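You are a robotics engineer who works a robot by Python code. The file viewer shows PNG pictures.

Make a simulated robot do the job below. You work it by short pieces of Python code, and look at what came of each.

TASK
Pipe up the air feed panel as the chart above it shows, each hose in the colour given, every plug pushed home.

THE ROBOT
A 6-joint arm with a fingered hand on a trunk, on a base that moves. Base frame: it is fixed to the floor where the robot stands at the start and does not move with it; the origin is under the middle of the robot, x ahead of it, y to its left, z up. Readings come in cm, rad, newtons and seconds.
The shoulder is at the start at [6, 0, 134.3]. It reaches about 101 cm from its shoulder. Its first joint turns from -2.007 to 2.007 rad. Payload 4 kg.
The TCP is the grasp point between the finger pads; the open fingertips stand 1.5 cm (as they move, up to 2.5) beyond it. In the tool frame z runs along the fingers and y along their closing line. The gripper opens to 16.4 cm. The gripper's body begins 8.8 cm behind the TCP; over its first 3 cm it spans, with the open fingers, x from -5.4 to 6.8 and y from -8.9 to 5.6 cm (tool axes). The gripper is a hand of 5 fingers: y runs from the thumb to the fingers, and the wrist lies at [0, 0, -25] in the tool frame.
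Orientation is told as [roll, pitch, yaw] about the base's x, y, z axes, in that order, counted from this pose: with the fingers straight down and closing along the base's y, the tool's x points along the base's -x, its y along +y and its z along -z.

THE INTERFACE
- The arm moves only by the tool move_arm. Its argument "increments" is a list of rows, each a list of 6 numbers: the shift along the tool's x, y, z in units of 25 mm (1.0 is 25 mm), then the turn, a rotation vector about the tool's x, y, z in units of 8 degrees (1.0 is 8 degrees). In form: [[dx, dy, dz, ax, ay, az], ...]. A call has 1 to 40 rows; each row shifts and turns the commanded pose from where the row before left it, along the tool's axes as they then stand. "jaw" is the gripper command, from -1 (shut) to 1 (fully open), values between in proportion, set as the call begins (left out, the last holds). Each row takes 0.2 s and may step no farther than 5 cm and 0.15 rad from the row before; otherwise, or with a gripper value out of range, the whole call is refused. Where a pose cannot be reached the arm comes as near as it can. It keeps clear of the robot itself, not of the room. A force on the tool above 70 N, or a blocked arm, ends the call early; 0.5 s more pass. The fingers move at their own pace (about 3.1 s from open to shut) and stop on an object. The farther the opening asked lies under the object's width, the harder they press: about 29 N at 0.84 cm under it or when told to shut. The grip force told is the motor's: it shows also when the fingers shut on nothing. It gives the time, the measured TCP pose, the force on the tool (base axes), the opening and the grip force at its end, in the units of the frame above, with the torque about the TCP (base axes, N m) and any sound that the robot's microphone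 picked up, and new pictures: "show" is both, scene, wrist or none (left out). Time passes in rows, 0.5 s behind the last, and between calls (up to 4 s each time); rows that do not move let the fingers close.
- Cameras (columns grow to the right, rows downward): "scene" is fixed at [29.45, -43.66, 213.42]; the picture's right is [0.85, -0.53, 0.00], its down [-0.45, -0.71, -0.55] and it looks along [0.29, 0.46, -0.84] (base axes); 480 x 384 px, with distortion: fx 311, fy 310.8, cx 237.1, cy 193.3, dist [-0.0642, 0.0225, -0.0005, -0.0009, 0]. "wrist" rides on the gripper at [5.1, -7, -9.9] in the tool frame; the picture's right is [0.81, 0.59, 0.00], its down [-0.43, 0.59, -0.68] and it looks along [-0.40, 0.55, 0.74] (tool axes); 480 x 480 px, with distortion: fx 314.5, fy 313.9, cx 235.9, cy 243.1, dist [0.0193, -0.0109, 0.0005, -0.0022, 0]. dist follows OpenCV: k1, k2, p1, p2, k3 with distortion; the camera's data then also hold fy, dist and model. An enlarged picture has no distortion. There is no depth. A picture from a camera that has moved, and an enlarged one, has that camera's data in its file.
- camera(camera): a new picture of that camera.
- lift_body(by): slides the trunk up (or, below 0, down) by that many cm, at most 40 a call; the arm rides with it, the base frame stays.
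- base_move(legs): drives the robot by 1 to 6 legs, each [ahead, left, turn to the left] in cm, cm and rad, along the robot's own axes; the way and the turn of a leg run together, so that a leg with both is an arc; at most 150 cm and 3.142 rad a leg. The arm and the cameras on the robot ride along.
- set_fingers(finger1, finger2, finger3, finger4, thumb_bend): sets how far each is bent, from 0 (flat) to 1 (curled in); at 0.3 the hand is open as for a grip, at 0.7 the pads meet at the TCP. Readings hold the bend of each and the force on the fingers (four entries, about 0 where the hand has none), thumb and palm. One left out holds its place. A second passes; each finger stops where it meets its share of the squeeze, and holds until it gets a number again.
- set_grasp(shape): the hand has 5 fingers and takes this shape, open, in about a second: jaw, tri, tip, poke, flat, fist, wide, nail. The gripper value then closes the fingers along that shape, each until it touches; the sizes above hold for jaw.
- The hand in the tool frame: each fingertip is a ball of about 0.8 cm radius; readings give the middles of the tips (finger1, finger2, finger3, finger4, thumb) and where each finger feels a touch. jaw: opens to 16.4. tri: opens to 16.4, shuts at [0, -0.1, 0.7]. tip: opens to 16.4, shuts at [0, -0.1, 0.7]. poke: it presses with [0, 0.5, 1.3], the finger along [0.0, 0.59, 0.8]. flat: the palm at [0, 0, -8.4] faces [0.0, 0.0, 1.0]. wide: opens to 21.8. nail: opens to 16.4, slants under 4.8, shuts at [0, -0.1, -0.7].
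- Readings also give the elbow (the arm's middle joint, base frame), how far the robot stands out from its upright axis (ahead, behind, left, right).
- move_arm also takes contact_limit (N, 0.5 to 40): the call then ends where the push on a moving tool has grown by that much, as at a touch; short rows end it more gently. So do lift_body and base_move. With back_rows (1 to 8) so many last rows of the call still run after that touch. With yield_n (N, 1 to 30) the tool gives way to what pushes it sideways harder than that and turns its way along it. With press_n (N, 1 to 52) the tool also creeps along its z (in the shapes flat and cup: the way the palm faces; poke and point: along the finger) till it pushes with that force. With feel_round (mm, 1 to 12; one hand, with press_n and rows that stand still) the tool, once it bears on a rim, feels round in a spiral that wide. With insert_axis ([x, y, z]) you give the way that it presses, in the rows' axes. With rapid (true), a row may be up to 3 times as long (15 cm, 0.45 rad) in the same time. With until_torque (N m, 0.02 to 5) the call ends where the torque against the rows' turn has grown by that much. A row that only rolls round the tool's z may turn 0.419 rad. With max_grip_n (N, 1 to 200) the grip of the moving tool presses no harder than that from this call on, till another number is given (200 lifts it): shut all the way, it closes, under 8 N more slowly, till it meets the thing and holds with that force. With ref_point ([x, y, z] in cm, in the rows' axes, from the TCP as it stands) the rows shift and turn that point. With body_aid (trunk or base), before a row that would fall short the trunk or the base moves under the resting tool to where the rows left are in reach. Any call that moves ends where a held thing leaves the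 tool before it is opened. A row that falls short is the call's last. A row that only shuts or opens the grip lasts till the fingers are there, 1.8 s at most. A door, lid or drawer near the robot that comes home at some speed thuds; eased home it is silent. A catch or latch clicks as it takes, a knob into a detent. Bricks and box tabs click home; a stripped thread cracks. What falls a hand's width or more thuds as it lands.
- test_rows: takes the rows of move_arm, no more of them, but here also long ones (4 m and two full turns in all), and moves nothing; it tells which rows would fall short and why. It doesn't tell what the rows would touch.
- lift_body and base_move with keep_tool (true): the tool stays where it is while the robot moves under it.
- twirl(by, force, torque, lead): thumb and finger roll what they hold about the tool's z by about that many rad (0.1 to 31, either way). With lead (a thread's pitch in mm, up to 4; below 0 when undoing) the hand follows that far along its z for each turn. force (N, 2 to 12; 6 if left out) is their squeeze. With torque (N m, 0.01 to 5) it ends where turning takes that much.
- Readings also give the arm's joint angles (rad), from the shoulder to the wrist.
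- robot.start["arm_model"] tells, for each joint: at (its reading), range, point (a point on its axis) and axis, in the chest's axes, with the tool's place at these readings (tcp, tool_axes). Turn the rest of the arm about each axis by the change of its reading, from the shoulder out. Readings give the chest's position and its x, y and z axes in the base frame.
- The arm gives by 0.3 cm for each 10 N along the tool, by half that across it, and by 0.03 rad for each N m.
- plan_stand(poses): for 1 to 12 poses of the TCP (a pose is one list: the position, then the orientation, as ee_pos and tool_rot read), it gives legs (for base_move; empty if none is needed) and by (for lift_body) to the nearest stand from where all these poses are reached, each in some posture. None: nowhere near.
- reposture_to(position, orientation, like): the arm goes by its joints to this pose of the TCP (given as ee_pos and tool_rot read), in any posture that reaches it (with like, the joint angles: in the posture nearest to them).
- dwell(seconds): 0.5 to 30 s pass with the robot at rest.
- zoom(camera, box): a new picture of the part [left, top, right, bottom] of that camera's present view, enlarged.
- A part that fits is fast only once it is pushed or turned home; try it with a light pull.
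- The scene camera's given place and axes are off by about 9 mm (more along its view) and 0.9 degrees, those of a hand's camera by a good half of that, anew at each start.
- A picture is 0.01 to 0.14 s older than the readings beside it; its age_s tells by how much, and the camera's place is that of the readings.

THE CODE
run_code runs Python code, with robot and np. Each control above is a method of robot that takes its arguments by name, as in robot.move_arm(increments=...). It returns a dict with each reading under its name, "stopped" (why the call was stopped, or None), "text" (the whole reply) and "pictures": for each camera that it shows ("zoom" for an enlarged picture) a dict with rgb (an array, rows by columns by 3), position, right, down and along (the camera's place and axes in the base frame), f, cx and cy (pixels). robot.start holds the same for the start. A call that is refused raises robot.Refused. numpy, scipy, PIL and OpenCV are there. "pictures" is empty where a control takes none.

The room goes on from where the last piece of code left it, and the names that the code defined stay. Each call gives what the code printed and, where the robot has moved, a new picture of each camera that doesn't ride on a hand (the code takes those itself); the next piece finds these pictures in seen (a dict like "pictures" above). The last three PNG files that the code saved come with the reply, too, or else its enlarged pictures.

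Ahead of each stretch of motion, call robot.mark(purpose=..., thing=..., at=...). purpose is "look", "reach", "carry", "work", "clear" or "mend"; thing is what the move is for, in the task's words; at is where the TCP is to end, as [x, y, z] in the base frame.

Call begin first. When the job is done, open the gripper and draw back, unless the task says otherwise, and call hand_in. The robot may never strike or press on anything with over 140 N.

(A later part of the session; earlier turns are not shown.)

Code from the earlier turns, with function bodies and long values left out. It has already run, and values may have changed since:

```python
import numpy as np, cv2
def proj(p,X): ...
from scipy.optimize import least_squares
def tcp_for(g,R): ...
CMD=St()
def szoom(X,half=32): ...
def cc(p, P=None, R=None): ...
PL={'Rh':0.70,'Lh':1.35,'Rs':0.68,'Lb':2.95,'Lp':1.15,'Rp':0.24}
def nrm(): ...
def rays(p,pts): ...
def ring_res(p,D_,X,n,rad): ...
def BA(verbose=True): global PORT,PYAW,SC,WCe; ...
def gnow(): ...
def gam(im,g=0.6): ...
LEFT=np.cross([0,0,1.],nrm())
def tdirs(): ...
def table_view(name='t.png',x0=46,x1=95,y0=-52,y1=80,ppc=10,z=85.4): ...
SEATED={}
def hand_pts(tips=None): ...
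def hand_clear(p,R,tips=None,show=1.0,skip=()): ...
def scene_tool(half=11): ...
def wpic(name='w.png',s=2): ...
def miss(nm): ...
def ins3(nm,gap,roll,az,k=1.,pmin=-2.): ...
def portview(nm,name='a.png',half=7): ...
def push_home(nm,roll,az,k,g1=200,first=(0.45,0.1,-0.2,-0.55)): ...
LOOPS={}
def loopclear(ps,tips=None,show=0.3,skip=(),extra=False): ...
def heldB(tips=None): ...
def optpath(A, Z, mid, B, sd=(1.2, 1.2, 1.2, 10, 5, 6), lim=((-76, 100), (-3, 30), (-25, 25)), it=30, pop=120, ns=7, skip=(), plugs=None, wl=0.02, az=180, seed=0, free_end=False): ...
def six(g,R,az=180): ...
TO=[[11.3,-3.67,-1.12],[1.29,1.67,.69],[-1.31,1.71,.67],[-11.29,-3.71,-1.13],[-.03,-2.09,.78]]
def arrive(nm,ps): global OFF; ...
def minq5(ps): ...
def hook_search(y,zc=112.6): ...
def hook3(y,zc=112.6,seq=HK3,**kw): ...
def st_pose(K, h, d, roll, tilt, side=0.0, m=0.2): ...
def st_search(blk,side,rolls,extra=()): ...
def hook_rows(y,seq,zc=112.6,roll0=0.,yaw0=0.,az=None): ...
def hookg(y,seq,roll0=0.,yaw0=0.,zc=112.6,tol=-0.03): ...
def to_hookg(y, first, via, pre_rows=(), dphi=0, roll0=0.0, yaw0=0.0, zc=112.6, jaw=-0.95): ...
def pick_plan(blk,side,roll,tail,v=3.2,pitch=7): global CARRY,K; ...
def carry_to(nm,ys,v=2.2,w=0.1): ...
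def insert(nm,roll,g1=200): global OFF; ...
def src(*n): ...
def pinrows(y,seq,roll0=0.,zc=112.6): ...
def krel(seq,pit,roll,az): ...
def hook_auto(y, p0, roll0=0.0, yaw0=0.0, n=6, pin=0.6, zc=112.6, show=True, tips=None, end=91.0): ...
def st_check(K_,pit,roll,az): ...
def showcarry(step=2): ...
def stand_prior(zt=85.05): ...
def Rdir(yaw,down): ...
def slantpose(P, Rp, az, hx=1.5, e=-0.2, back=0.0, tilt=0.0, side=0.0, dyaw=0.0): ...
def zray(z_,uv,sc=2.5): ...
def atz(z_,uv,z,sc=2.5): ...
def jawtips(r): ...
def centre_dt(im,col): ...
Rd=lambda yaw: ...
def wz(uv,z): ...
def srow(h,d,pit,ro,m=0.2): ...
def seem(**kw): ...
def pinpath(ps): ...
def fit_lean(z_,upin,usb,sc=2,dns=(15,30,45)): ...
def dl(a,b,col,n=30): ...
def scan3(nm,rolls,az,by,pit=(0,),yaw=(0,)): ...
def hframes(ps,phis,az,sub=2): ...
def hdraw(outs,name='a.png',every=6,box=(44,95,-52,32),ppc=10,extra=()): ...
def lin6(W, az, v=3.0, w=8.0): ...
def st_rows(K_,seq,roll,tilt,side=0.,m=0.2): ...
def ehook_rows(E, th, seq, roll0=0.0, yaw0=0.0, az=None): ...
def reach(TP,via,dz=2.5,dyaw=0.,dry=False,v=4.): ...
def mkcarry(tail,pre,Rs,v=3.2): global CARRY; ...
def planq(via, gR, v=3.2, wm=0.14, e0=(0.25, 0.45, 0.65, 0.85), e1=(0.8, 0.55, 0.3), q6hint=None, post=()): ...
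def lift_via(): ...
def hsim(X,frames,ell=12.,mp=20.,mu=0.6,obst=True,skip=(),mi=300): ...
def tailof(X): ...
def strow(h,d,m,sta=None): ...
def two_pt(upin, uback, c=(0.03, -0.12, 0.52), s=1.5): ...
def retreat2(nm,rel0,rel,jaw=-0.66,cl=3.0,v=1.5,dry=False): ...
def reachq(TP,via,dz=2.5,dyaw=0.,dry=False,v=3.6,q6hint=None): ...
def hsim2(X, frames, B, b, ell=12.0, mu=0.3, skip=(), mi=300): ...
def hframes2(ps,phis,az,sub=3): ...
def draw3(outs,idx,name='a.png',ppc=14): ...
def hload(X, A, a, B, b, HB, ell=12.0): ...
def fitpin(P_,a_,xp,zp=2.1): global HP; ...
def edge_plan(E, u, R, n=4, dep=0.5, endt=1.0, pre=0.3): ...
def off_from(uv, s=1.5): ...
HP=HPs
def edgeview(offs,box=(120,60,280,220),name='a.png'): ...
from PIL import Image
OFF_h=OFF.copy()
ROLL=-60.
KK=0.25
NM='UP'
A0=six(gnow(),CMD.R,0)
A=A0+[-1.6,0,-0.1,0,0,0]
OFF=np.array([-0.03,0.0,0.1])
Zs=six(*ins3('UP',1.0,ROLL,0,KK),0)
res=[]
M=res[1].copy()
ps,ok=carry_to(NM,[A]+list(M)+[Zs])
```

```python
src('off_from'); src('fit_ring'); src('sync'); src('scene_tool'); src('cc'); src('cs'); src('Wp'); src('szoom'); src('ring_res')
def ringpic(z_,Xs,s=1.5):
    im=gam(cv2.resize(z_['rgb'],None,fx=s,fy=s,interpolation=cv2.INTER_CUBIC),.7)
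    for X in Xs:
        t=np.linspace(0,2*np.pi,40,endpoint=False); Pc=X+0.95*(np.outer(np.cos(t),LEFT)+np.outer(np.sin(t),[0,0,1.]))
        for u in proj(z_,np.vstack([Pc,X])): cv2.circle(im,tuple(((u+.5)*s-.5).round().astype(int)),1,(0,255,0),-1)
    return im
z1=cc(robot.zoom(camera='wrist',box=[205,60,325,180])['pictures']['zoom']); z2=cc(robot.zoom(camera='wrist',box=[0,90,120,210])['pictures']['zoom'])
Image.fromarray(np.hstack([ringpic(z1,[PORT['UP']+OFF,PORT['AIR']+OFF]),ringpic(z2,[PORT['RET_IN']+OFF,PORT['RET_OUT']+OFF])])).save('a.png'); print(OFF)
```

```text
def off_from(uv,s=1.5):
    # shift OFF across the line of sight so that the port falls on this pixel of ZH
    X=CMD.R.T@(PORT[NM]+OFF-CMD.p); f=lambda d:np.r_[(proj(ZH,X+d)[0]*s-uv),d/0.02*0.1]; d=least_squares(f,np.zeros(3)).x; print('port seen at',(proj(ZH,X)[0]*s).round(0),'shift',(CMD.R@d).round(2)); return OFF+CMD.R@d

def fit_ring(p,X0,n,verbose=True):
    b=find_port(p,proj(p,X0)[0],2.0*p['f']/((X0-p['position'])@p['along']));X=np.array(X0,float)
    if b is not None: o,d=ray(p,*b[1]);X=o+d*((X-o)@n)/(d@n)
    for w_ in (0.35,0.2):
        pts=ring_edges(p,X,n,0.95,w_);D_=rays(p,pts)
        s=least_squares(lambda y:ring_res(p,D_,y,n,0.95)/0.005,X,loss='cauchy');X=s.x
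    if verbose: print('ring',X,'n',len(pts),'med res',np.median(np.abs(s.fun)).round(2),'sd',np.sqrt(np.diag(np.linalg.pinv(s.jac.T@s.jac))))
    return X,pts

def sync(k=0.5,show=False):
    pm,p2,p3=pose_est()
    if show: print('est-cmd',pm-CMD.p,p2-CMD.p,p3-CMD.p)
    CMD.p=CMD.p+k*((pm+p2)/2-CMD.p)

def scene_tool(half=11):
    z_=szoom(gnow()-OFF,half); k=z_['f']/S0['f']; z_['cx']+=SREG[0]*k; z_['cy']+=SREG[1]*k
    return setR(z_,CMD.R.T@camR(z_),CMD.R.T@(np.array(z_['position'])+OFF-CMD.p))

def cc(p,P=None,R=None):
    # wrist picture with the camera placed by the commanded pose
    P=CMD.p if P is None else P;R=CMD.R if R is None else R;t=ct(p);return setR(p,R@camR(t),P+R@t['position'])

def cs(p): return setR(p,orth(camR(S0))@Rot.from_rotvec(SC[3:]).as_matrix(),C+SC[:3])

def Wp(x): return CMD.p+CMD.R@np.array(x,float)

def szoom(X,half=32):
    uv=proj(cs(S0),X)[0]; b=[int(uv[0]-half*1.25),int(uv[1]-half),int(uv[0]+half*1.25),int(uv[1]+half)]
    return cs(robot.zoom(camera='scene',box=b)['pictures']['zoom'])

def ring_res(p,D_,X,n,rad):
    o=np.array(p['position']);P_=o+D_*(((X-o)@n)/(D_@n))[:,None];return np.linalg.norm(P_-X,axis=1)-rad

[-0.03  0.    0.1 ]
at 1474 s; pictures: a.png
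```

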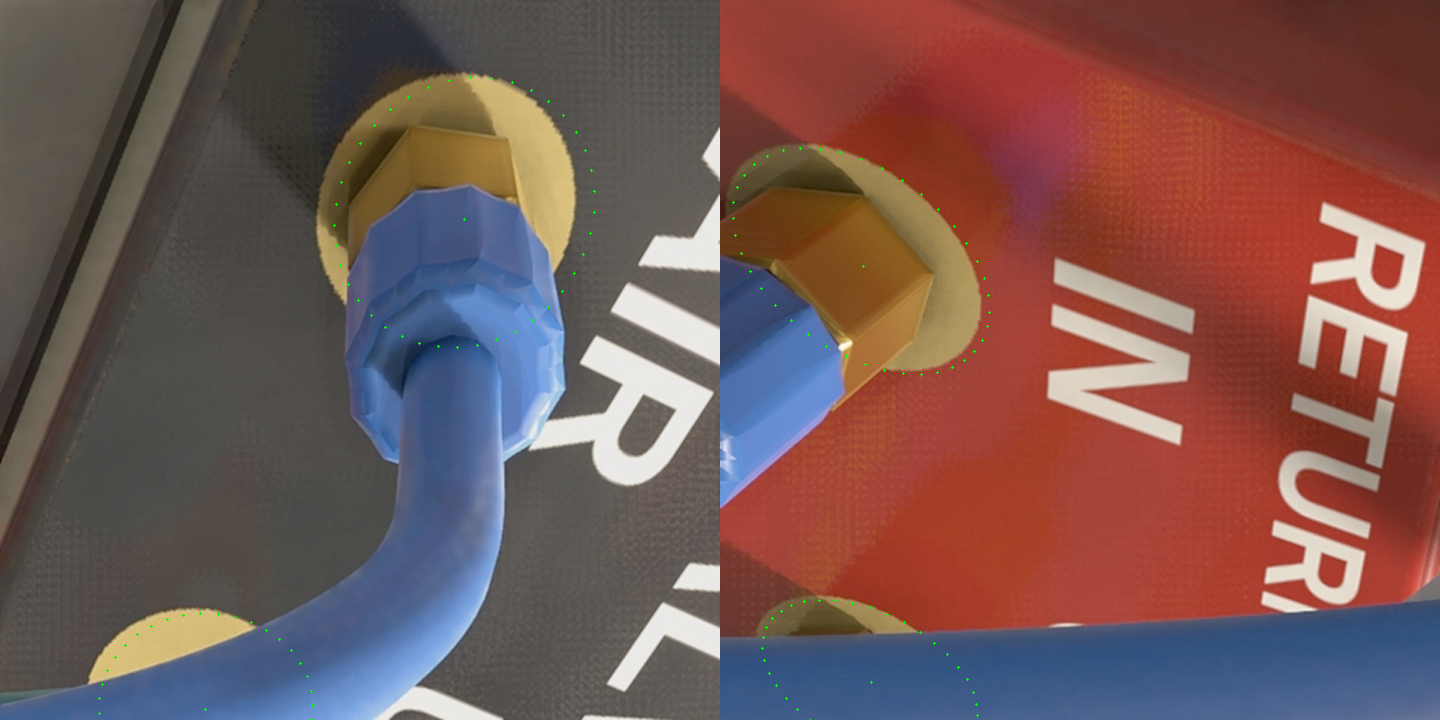

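```python
def E(l,dx=0): return (np.array(l,float)-[dx,0]+.5)/1.5-.5
obs=[(z1,'AIR',E([(466,72),(400,84),(350,127),(320,190),(317,225),(328,272),(345,302),(520,86),(560,130),(576,190),(572,235),(556,272)])),
(z1,'UP',E([(89,683),(105,652),(140,622),(195,608),(230,615),(255,628)])),
(z2,'RET_IN',E([(800,144),(860,163),(920,205),(965,260),(981,315),(965,358),(925,371),(885,368),(745,165),(728,192)],720)),
(z2,'RET_OUT',E([(757,635),(775,608),(822,596),(870,606),(915,631)],720))]
def f(o,use=('AIR','UP','RET_IN','RET_OUT')): return np.concatenate([ring_res(z,rays(z,p),PORT[n]+o,nrm(),0.95)/(0.02 if n in('AIR','UP') else 0.05) for z,n,p in obs if n in use]+[(o-np.array([-0.03,0,0.1]))/0.2])
s=least_squares(f,OFF,loss='soft_l1'); print(s.x.round(2),np.abs(s.fun).mean().round(2)); print(least_squares(lambda o:f(o,('AIR','UP')),OFF).x.round(2))
OFF=s.x; miss('UP')
zs=scene_tool(6); im=gam(cv2.resize(zs['rgb'],None,fx=2,fy=2,interpolation=cv2.INTER_CUBIC),.7)
pe=HP[0]+PL['Lp']*HP[1][:,0]; nt=CMD.R.T@nrm(); Xp=CMD.R.T@(PORT['UP']+OFF-CMD.p)
for u in proj(zs,np.array([pe+t*nt for t in np.linspace(0,1.0,6)])): cv2.circle(im,tuple(((u+.5)*2-.5).round().astype(int)),2,(0,255,0),-1)
cv2.drawMarker(im,tuple(((proj(zs,Xp)[0]+.5)*2-.5).round().astype(int)),(255,0,255),0,12,1)
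Image.fromarray(im).save('a.png')
```

```text
[ 0.03 -0.04 -0.01] 0.48
[-0.02 -0.02 -0.02]
pin end: gap 1.09 left 0.14 up 0.23 | tilt left 5.4 up 4.0
at 1474 s; pictures: a.png
```

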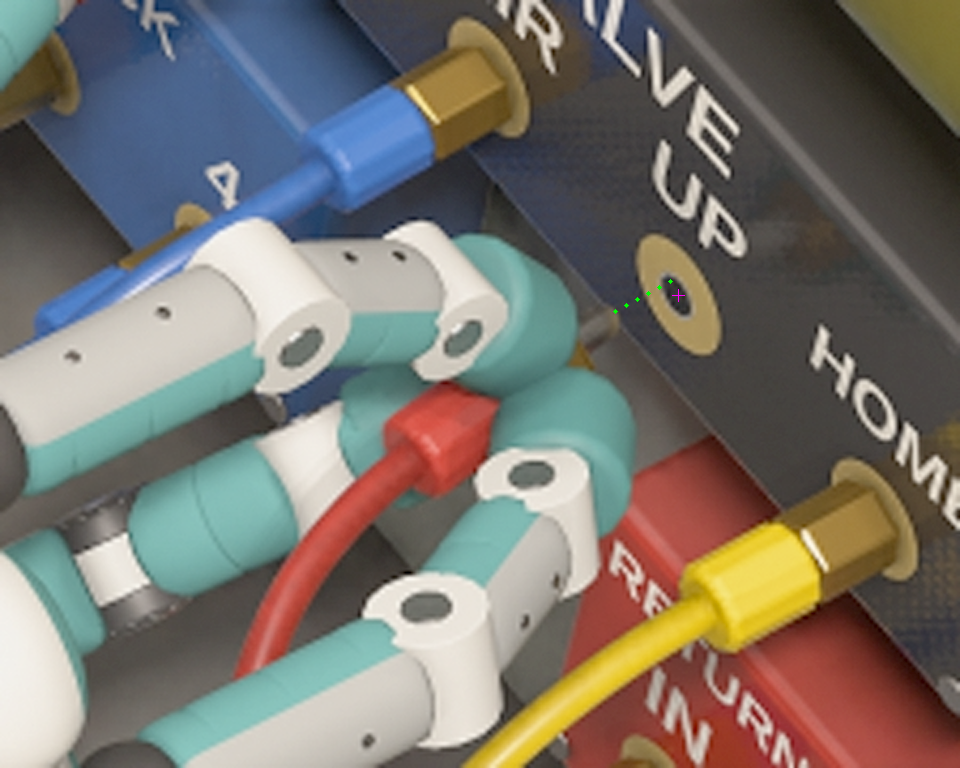

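```python
OFF=np.array([0.01,-0.01,0.0]); KK=0.2
g,R=ins3('UP',-1.05,ROLL,0,KK); print(hand_clear(tcp_for(g,R)-OFF,R,None,0.8))
ok=push_home('UP',ROLL,0,KK,g1=16,first=(0.55,0.3,0.05,-0.25,-0.55)); print(ok); tdirs()
portview('UP','a.png',8); wpic()
```

```text
{'f3-plug HOME': 0.35, 'f1-MAIN': 0.36, 'f3-MAIN': 0.43, 'th-MAIN': 0.46, 'f1-plug DOWN': 0.46, 'f2-MAIN': 0.58}
t 1475.4 tcp [ 88.14  11.83 104.07] F [-4.5 -1.2 -1.6] ff [0.0, 7.9, 9.2, 0.1, 14.5] w 1.13  
t 1476.4 tcp [ 89.18  11.92 104.14] F [-11.3  -0.4  -0.8] ff [0.0, 16.8, 17.2, 0.0, 27.1] w 1.19  ['heard: snap']
t 1476.8 tcp [ 89.38  11.92 104.14] F [-16.  -2.   1.] ff [0.0, 17.8, 18.4, 0.0, 28.2] w 1.2  
t 1477.5 tcp [ 88.41  11.91 104.14] F [ 3.6  1.1 -0.6] ff [0.0, 14.4, 15.9, 0.0, 25.7] w 1.19  
gap at the pull -0.81
True
    f2 [0.63 0.93 0.46]>[-0.27 -0.32  0.01] | f3 [-0.75  0.95  0.61]>[ 0.27 -0.31 -0.15] | th [-0.04 -1.04  0.47]>[0.01 0.48 0.03]
at 1478 s; pictures: scene, a.png, w.png
```

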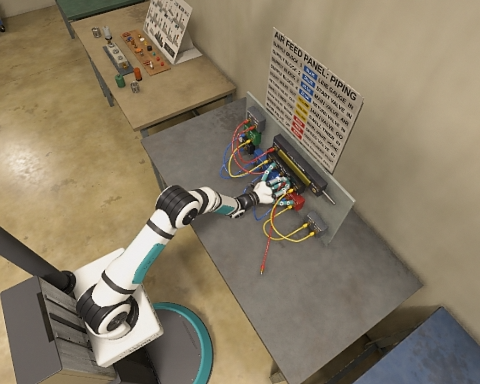

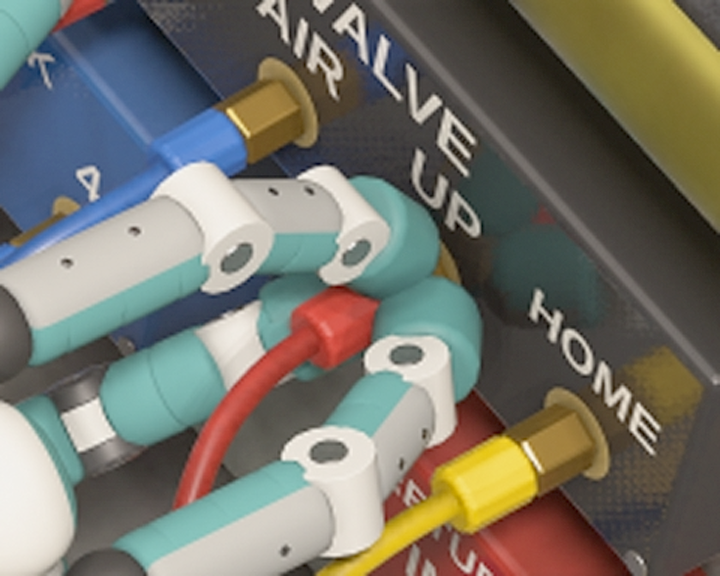

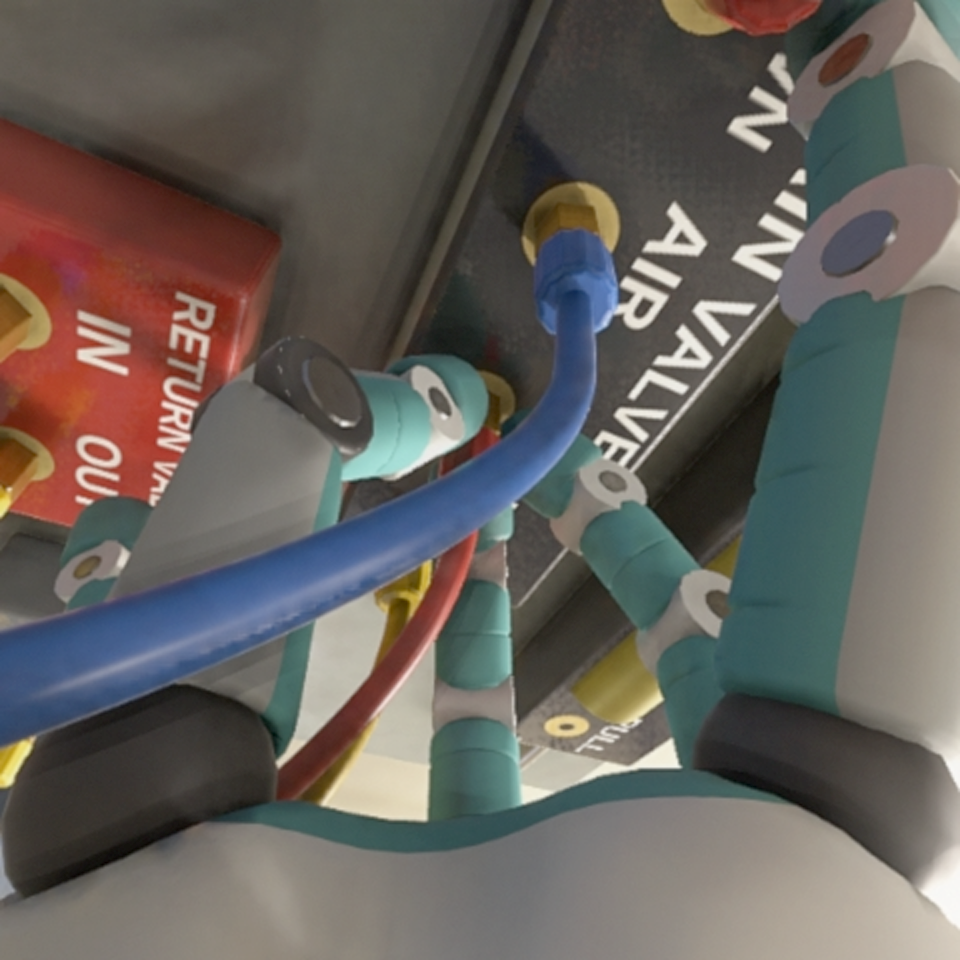

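```python
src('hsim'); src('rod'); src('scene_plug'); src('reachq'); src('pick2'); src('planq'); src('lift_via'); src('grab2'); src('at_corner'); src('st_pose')
table_view('t.png',y0=-30,y1=35,ppc=14)
Image.fromarray(gam(cv2.resize(szoom(np.array([77,4,97.]),36)['rgb'],None,fx=2.2,fy=2.2,interpolation=cv2.INTER_CUBIC),.7)).save('b.png')
```

```text
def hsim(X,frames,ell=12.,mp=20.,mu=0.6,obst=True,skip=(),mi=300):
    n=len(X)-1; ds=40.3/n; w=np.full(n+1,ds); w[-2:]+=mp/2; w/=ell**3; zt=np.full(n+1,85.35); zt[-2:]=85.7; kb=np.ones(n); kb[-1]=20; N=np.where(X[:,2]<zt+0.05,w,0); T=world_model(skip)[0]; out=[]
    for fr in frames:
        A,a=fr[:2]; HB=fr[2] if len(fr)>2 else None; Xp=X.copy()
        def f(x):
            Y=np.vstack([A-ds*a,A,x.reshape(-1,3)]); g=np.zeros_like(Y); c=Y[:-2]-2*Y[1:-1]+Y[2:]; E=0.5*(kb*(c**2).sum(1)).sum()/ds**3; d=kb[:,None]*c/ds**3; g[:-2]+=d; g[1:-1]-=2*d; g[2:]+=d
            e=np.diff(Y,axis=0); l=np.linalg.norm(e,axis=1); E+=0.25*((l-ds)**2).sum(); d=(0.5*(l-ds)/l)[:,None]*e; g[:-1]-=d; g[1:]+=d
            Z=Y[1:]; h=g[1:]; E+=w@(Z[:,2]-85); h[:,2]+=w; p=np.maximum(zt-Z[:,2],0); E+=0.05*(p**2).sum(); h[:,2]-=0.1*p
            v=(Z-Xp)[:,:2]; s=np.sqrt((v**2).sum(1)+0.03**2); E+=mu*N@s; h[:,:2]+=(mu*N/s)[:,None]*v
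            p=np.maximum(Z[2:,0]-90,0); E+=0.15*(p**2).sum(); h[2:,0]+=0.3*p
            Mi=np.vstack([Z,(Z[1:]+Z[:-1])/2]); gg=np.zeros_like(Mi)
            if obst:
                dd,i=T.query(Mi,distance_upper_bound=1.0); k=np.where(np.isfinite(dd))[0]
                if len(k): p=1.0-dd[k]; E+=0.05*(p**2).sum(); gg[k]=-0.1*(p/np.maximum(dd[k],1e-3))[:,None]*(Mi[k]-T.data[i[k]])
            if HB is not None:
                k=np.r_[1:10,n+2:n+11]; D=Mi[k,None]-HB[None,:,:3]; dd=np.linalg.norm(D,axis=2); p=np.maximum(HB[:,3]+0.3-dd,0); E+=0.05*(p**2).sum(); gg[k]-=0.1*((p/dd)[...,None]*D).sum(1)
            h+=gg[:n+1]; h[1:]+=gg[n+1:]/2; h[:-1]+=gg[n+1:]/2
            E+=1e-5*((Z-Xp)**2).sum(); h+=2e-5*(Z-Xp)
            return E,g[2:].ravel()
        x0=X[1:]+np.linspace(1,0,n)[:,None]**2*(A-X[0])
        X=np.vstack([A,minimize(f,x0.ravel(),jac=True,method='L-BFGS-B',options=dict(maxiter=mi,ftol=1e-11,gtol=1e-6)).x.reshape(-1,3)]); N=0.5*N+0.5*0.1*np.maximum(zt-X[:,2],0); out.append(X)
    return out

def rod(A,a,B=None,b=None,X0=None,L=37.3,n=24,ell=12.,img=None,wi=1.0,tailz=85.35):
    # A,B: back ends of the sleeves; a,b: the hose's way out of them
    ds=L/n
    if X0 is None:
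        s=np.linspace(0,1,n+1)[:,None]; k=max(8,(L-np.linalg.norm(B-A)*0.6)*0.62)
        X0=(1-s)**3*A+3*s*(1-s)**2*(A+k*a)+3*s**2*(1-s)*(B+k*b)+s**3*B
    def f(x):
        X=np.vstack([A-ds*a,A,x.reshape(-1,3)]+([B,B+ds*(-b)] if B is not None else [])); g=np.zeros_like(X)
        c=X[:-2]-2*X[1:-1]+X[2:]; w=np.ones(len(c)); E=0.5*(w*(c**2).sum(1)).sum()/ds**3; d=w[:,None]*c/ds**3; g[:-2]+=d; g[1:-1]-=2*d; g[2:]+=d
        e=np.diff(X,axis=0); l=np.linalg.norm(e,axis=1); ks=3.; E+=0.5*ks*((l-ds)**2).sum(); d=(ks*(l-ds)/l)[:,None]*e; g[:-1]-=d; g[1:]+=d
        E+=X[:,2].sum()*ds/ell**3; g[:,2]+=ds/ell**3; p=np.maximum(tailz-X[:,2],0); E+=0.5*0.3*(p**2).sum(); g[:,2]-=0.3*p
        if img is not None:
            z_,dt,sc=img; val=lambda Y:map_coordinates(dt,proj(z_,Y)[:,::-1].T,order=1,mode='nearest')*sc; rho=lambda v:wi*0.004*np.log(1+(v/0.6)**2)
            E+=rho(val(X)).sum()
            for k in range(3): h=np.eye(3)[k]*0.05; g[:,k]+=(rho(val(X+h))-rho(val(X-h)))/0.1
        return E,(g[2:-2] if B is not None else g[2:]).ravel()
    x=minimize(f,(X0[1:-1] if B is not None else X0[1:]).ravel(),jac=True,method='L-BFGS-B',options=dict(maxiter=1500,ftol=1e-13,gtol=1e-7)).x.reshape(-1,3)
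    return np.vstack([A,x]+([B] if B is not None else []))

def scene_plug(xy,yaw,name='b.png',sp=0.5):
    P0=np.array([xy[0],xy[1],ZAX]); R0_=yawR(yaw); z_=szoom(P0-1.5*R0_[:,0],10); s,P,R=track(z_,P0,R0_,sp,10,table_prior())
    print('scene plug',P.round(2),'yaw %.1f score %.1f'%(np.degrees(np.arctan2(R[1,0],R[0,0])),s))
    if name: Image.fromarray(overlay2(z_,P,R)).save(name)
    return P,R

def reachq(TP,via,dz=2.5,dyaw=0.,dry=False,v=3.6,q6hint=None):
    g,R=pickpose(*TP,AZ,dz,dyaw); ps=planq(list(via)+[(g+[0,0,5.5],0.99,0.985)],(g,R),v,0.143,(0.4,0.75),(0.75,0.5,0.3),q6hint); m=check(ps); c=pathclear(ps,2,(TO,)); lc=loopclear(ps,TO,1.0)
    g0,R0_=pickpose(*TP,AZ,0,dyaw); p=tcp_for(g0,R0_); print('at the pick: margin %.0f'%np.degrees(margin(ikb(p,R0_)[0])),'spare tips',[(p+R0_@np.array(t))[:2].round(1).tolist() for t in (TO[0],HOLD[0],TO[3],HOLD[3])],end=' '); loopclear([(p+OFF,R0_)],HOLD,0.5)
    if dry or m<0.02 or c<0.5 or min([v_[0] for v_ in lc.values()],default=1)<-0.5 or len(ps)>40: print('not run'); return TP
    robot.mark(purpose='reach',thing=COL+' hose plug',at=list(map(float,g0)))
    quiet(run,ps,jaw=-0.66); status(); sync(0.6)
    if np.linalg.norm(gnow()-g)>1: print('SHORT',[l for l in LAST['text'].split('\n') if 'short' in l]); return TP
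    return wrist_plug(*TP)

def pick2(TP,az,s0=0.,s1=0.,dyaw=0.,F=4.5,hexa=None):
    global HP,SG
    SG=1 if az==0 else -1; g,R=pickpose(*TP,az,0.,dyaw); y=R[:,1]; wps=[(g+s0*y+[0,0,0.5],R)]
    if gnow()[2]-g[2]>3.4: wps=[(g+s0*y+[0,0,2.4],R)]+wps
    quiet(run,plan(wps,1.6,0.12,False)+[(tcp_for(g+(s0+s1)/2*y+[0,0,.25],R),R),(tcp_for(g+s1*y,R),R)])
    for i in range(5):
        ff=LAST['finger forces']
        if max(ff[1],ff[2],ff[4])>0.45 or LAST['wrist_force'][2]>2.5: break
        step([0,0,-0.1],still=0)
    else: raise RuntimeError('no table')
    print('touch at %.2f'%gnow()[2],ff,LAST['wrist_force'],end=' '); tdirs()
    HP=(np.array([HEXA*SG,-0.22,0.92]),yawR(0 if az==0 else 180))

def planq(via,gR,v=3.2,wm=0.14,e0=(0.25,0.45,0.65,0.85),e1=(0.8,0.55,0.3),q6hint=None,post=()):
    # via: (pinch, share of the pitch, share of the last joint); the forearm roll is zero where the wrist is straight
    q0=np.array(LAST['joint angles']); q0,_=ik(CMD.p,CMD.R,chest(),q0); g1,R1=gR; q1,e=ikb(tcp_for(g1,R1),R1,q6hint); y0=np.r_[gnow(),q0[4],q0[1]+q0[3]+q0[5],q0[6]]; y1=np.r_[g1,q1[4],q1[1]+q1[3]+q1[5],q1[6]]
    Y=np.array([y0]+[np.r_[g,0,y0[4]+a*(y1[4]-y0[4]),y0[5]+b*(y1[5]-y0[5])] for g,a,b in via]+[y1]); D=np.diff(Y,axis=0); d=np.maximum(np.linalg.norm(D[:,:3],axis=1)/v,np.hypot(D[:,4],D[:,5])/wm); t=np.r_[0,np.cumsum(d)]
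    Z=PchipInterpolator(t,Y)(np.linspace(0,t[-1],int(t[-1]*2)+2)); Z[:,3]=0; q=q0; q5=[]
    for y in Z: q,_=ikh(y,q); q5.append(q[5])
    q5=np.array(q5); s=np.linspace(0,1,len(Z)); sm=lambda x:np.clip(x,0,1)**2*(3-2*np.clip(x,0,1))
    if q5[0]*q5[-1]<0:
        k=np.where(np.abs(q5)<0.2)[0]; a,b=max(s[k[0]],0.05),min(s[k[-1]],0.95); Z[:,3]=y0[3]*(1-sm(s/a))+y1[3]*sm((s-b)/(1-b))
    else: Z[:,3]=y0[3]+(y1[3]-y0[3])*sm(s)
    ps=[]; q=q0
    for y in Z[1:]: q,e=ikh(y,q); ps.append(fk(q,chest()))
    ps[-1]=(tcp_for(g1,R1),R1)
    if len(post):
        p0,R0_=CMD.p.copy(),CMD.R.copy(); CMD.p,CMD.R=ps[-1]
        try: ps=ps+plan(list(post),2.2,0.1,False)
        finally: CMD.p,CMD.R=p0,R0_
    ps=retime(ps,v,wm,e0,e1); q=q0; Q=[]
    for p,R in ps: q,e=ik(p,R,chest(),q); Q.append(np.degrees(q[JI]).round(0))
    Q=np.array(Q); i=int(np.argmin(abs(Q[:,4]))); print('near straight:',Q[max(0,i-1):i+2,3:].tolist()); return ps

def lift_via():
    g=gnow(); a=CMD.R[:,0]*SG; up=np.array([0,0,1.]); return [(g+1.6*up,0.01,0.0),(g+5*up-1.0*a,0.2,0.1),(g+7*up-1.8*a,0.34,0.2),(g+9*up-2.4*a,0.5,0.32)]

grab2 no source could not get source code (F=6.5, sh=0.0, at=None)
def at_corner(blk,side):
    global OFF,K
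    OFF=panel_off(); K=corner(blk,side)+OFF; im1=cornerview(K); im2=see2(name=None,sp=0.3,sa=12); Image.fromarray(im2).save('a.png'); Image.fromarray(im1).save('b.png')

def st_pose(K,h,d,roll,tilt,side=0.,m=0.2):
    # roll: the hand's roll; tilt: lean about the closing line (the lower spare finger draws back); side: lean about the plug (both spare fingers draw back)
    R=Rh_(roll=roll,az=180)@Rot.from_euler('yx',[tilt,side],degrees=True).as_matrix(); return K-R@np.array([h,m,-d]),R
at 1478 s; pictures: t.png, b.png
```

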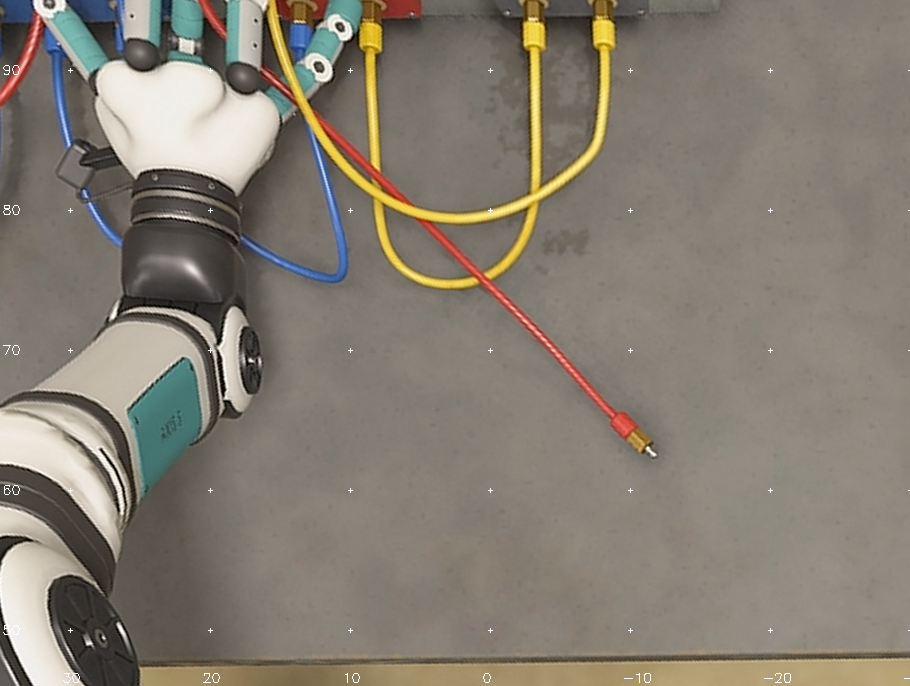

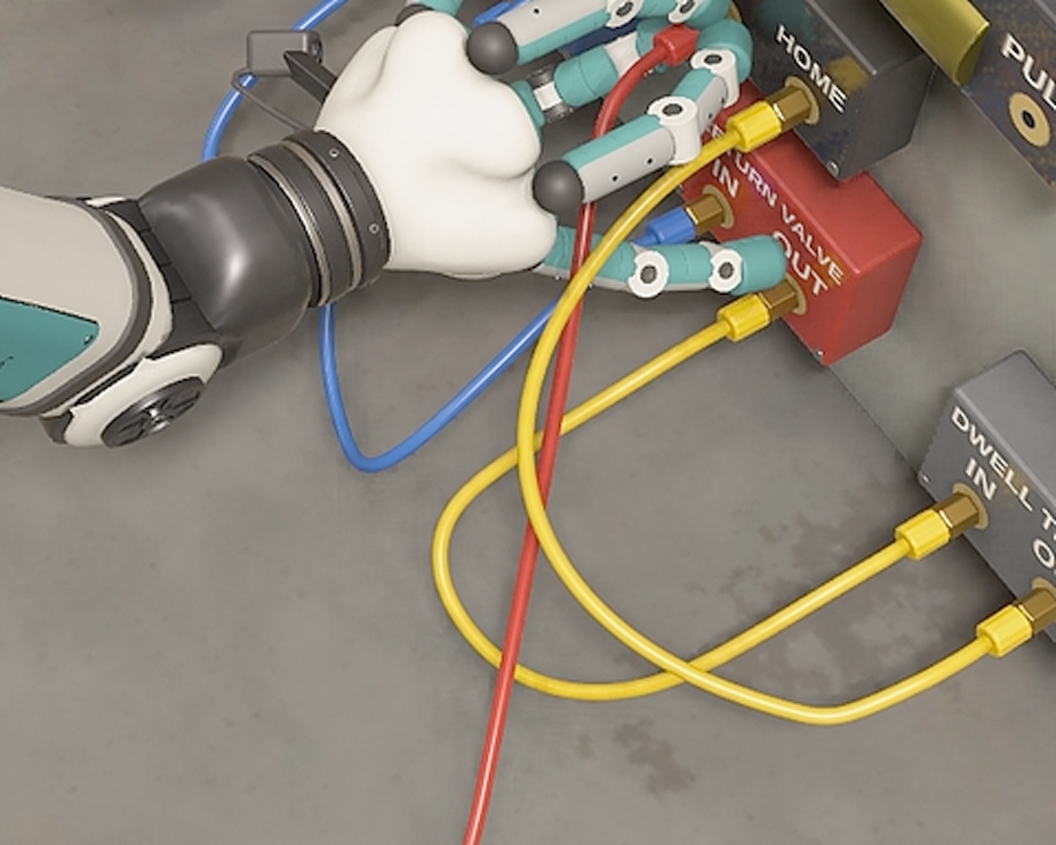

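```python
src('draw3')
pl=np.array([(87.5,11.95,104),(85,11.6,103.6),(82.5,10.2,102.3),(80.5,8,100.3),(77,4.5,96),(72,-1,90.5),(67,-6.5,86.6),(65,-8.7,85.7),(62.8,-11.2,85.7)])
s=np.r_[0,np.cumsum(np.linalg.norm(np.diff(pl,axis=0),axis=1))]; print(s[-1])
u=np.linspace(0,s[-1],25); X0=np.array([np.interp(u,s,pl[:,i]) for i in range(3)]).T
Aup=PORT['UP']-2.9*nrm()
Xr=hsim(X0,[(Aup,-nrm())]*4,12,4,0.15)[-1]; print(Xr[::3].round(1))
LOOPS[('UP',None)]=Xr
zz=szoom(np.array([77,4,97.]),44); im=gam(cv2.resize(zz['rgb'],None,fx=2,fy=2,interpolation=cv2.INTER_CUBIC),.7)
for X,c in ((X0,(0,255,0)),(Xr,(255,0,255)),(LOOPS[('HOME','DW_OUT')],(0,255,255))):
    for p in proj(zz,X): cv2.circle(im,tuple((p*2).round().astype(int)),2,c,-1)
Image.fromarray(im).save('b.png')
A0=six(gnow(),CMD.R,0); print(A0.round(2)); SEATED['UP']='red'
B=hand_pts(TO)[0]; res=[]
for seed,(mids,Z) in enumerate([([[85,12,104.3,-58,2,0],[82,12,106,-45,6,0],[79.5,12,110,-30,12,0]],[76,10,114,-25,22,0]),([[84,12,104.3,-60,2,0],[80,13,105,-55,6,0],[77,14,109,-45,12,0]],[74,12,114,-35,22,0])]):
    M=optpath(A0+[-0.8,0,0,0,0,0],np.array(Z,float),mids,B,az=0,lim=((-95,20),(-3,30),(-15,15)),seed=seed,it=35,plugs=[n for n in SEATED if n!='UP']); M=np.vstack([M,Z]); print(M.round(1)); res.append(M)
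    retreat2('UP',np.array([0.1,0,0,0,0,0]),np.vstack([[-1.2,0,0,0,0,0],M-A0]),dry=True)
```

```text
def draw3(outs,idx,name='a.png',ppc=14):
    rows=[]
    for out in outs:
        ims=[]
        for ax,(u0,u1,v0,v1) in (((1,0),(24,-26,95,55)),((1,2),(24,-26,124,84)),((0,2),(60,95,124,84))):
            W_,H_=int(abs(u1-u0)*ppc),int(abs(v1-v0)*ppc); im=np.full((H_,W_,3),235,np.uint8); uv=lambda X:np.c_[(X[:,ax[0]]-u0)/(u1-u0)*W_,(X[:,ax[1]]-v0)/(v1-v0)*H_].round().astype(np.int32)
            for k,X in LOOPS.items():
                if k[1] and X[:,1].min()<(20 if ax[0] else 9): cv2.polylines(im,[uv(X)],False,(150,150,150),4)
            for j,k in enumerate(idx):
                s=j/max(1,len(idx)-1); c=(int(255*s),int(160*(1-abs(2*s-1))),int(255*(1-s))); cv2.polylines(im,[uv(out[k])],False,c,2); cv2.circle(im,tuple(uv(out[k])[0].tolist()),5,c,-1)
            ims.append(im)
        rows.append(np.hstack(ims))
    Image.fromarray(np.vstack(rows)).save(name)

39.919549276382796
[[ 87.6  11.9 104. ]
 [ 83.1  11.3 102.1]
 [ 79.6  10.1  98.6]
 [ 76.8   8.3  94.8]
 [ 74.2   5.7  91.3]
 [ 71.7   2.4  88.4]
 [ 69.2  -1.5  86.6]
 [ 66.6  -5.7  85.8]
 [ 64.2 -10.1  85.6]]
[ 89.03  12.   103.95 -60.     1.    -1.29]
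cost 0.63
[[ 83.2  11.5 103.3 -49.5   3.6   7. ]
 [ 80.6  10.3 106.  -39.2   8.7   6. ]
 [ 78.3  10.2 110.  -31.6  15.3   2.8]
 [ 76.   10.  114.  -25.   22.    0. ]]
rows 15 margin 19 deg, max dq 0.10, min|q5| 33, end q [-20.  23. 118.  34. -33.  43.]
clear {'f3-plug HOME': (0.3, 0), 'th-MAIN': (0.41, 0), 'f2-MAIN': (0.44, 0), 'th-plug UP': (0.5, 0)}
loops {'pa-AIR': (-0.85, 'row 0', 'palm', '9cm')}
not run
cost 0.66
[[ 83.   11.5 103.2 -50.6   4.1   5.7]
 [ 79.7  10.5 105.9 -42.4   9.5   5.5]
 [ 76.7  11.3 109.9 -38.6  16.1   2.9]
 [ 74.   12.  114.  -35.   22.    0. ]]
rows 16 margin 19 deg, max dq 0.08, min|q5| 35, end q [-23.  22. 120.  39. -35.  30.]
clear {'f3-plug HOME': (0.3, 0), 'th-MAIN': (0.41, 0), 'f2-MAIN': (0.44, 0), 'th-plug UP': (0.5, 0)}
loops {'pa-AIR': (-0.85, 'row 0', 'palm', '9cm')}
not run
at 1478 s; pictures: b.png
```

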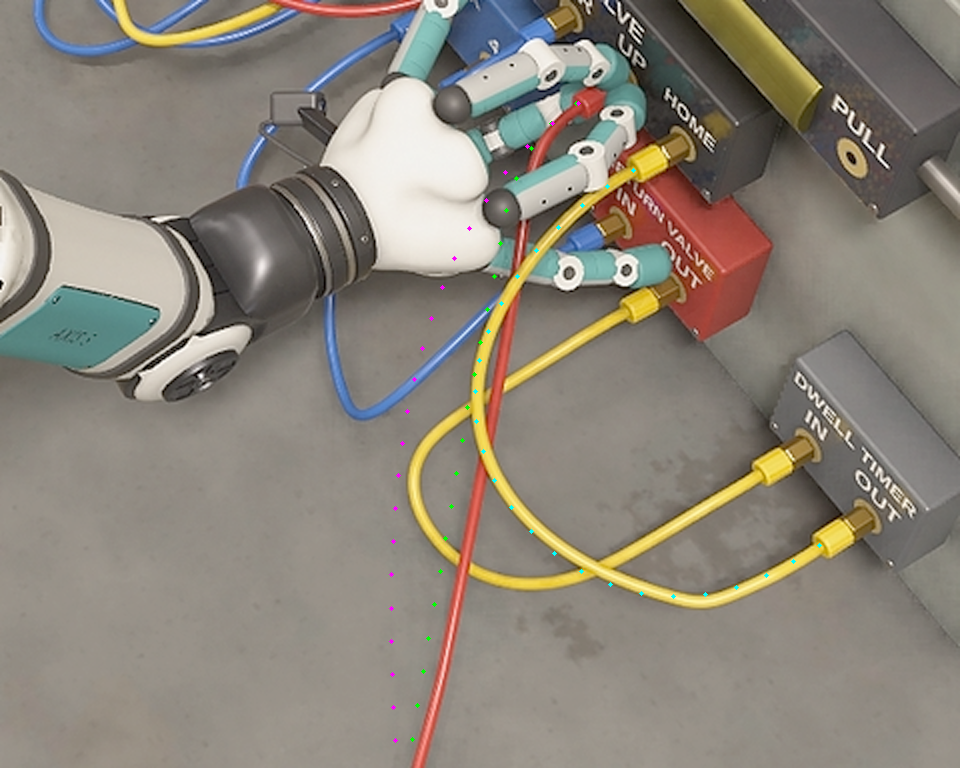

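```python
M=np.array([(87.8,12,103.95,-60,1,-1.3),(85.3,11.9,104.1,-56,2,0),(82.5,12.0,105.2,-43,4,2),(80,12.5,107.6,-28,8,2),(77.3,12.5,111,-21,14,0),(74,11,115,-22,22,0)],float)
LOOPS[('UP',None)]=X0+np.outer(np.sin(np.linspace(0,np.pi,25)),[0.6,-0.8,0])
retreat2('UP',np.array([0.12,0,0,0,0,0]),M-A0,dry=True)
LOOPS[('UP',None)]=Xr
retreat2('UP',np.array([0.12,0,0,0,0,0]),M-A0,dry=True)
```

```text
rows 17 margin 19 deg, max dq 0.10, min|q5| 33, end q [-22.  20. 121.  38. -33.  43.]
clear {'f3-plug HOME': (0.3, 0), 'th-MAIN': (0.39, 0), 'f2-MAIN': (0.42, 0), 'th-plug UP': (0.49, 2)}
loops {'pa-AIR': (-0.86, 'row 0', 'palm', '9cm'), 'th-AIR': (-0.84, 'row 6', 'th1', '9cm'), 'f4-UP': (-0.68, 'row 1', 'f42', '9cm')}
not run
rows 17 margin 19 deg, max dq 0.10, min|q5| 33, end q [-22.  20. 121.  38. -33.  43.]
clear {'f3-plug HOME': (0.3, 0), 'th-MAIN': (0.39, 0), 'f2-MAIN': (0.42, 0), 'th-plug UP': (0.49, 2)}
loops {'pa-AIR': (-0.86, 'row 0', 'palm', '9cm'), 'f4-UP': (-0.86, 'row 8', 'f40', '14cm'), 'th-AIR': (-0.84, 'row 6', 'th1', '9cm')}
not run
at 1478 s; pictures: none, as the robot has not moved
```

```python
M=np.array([(87.8,12,103.95,-60,1,-1.3),(85.3,11.8,104.0,-56,2,1),(82.5,11.3,105.0,-45,4,4),(80,11.3,107.6,-31,8,4),(77.3,11.8,111,-22,14,1),(74,10.5,115,-22,22,0)],float)
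retreat2('UP',np.array([0.12,0,0,0,0,0]),M-A0,cl=3.5)
table_view('t.png',y0=-30,y1=35,ppc=14); portview('UP','a.png',12); wpic()
```

```text
rows 17 margin 19 deg, max dq 0.10, min|q5| 33, end q [-21.  20. 121.  37. -33.  44.]
clear {'f3-plug HOME': (0.3, 0), 'th-MAIN': (0.39, 0), 'f2-MAIN': (0.42, 0), 'th-plug UP': (0.49, 2)}
loops {'pa-AIR': (-0.86, 'row 0', 'palm', '9cm'), 'th-AIR': (-0.23, 'row 6', 'th2', '10cm'), 'f4-UP': (-0.11, 'row 9', 'f40', '14cm')}
t 1478.6 tcp [ 88.53  11.91 104.14] F [ 0.8 -0.1 -0.4] ff [0.1, 0.1, 0.1, 0.0, 0.0] w 2.73  
t 1487.2 tcp [ 73.46  10.31 115.3 ] F [-0.2 -0.4 -0.3] ff [0.0, 0.1, 0.1, 0.1, 0.0] w 2.71
at 1487 s; pictures: scene, t.png, a.png, w.png
```

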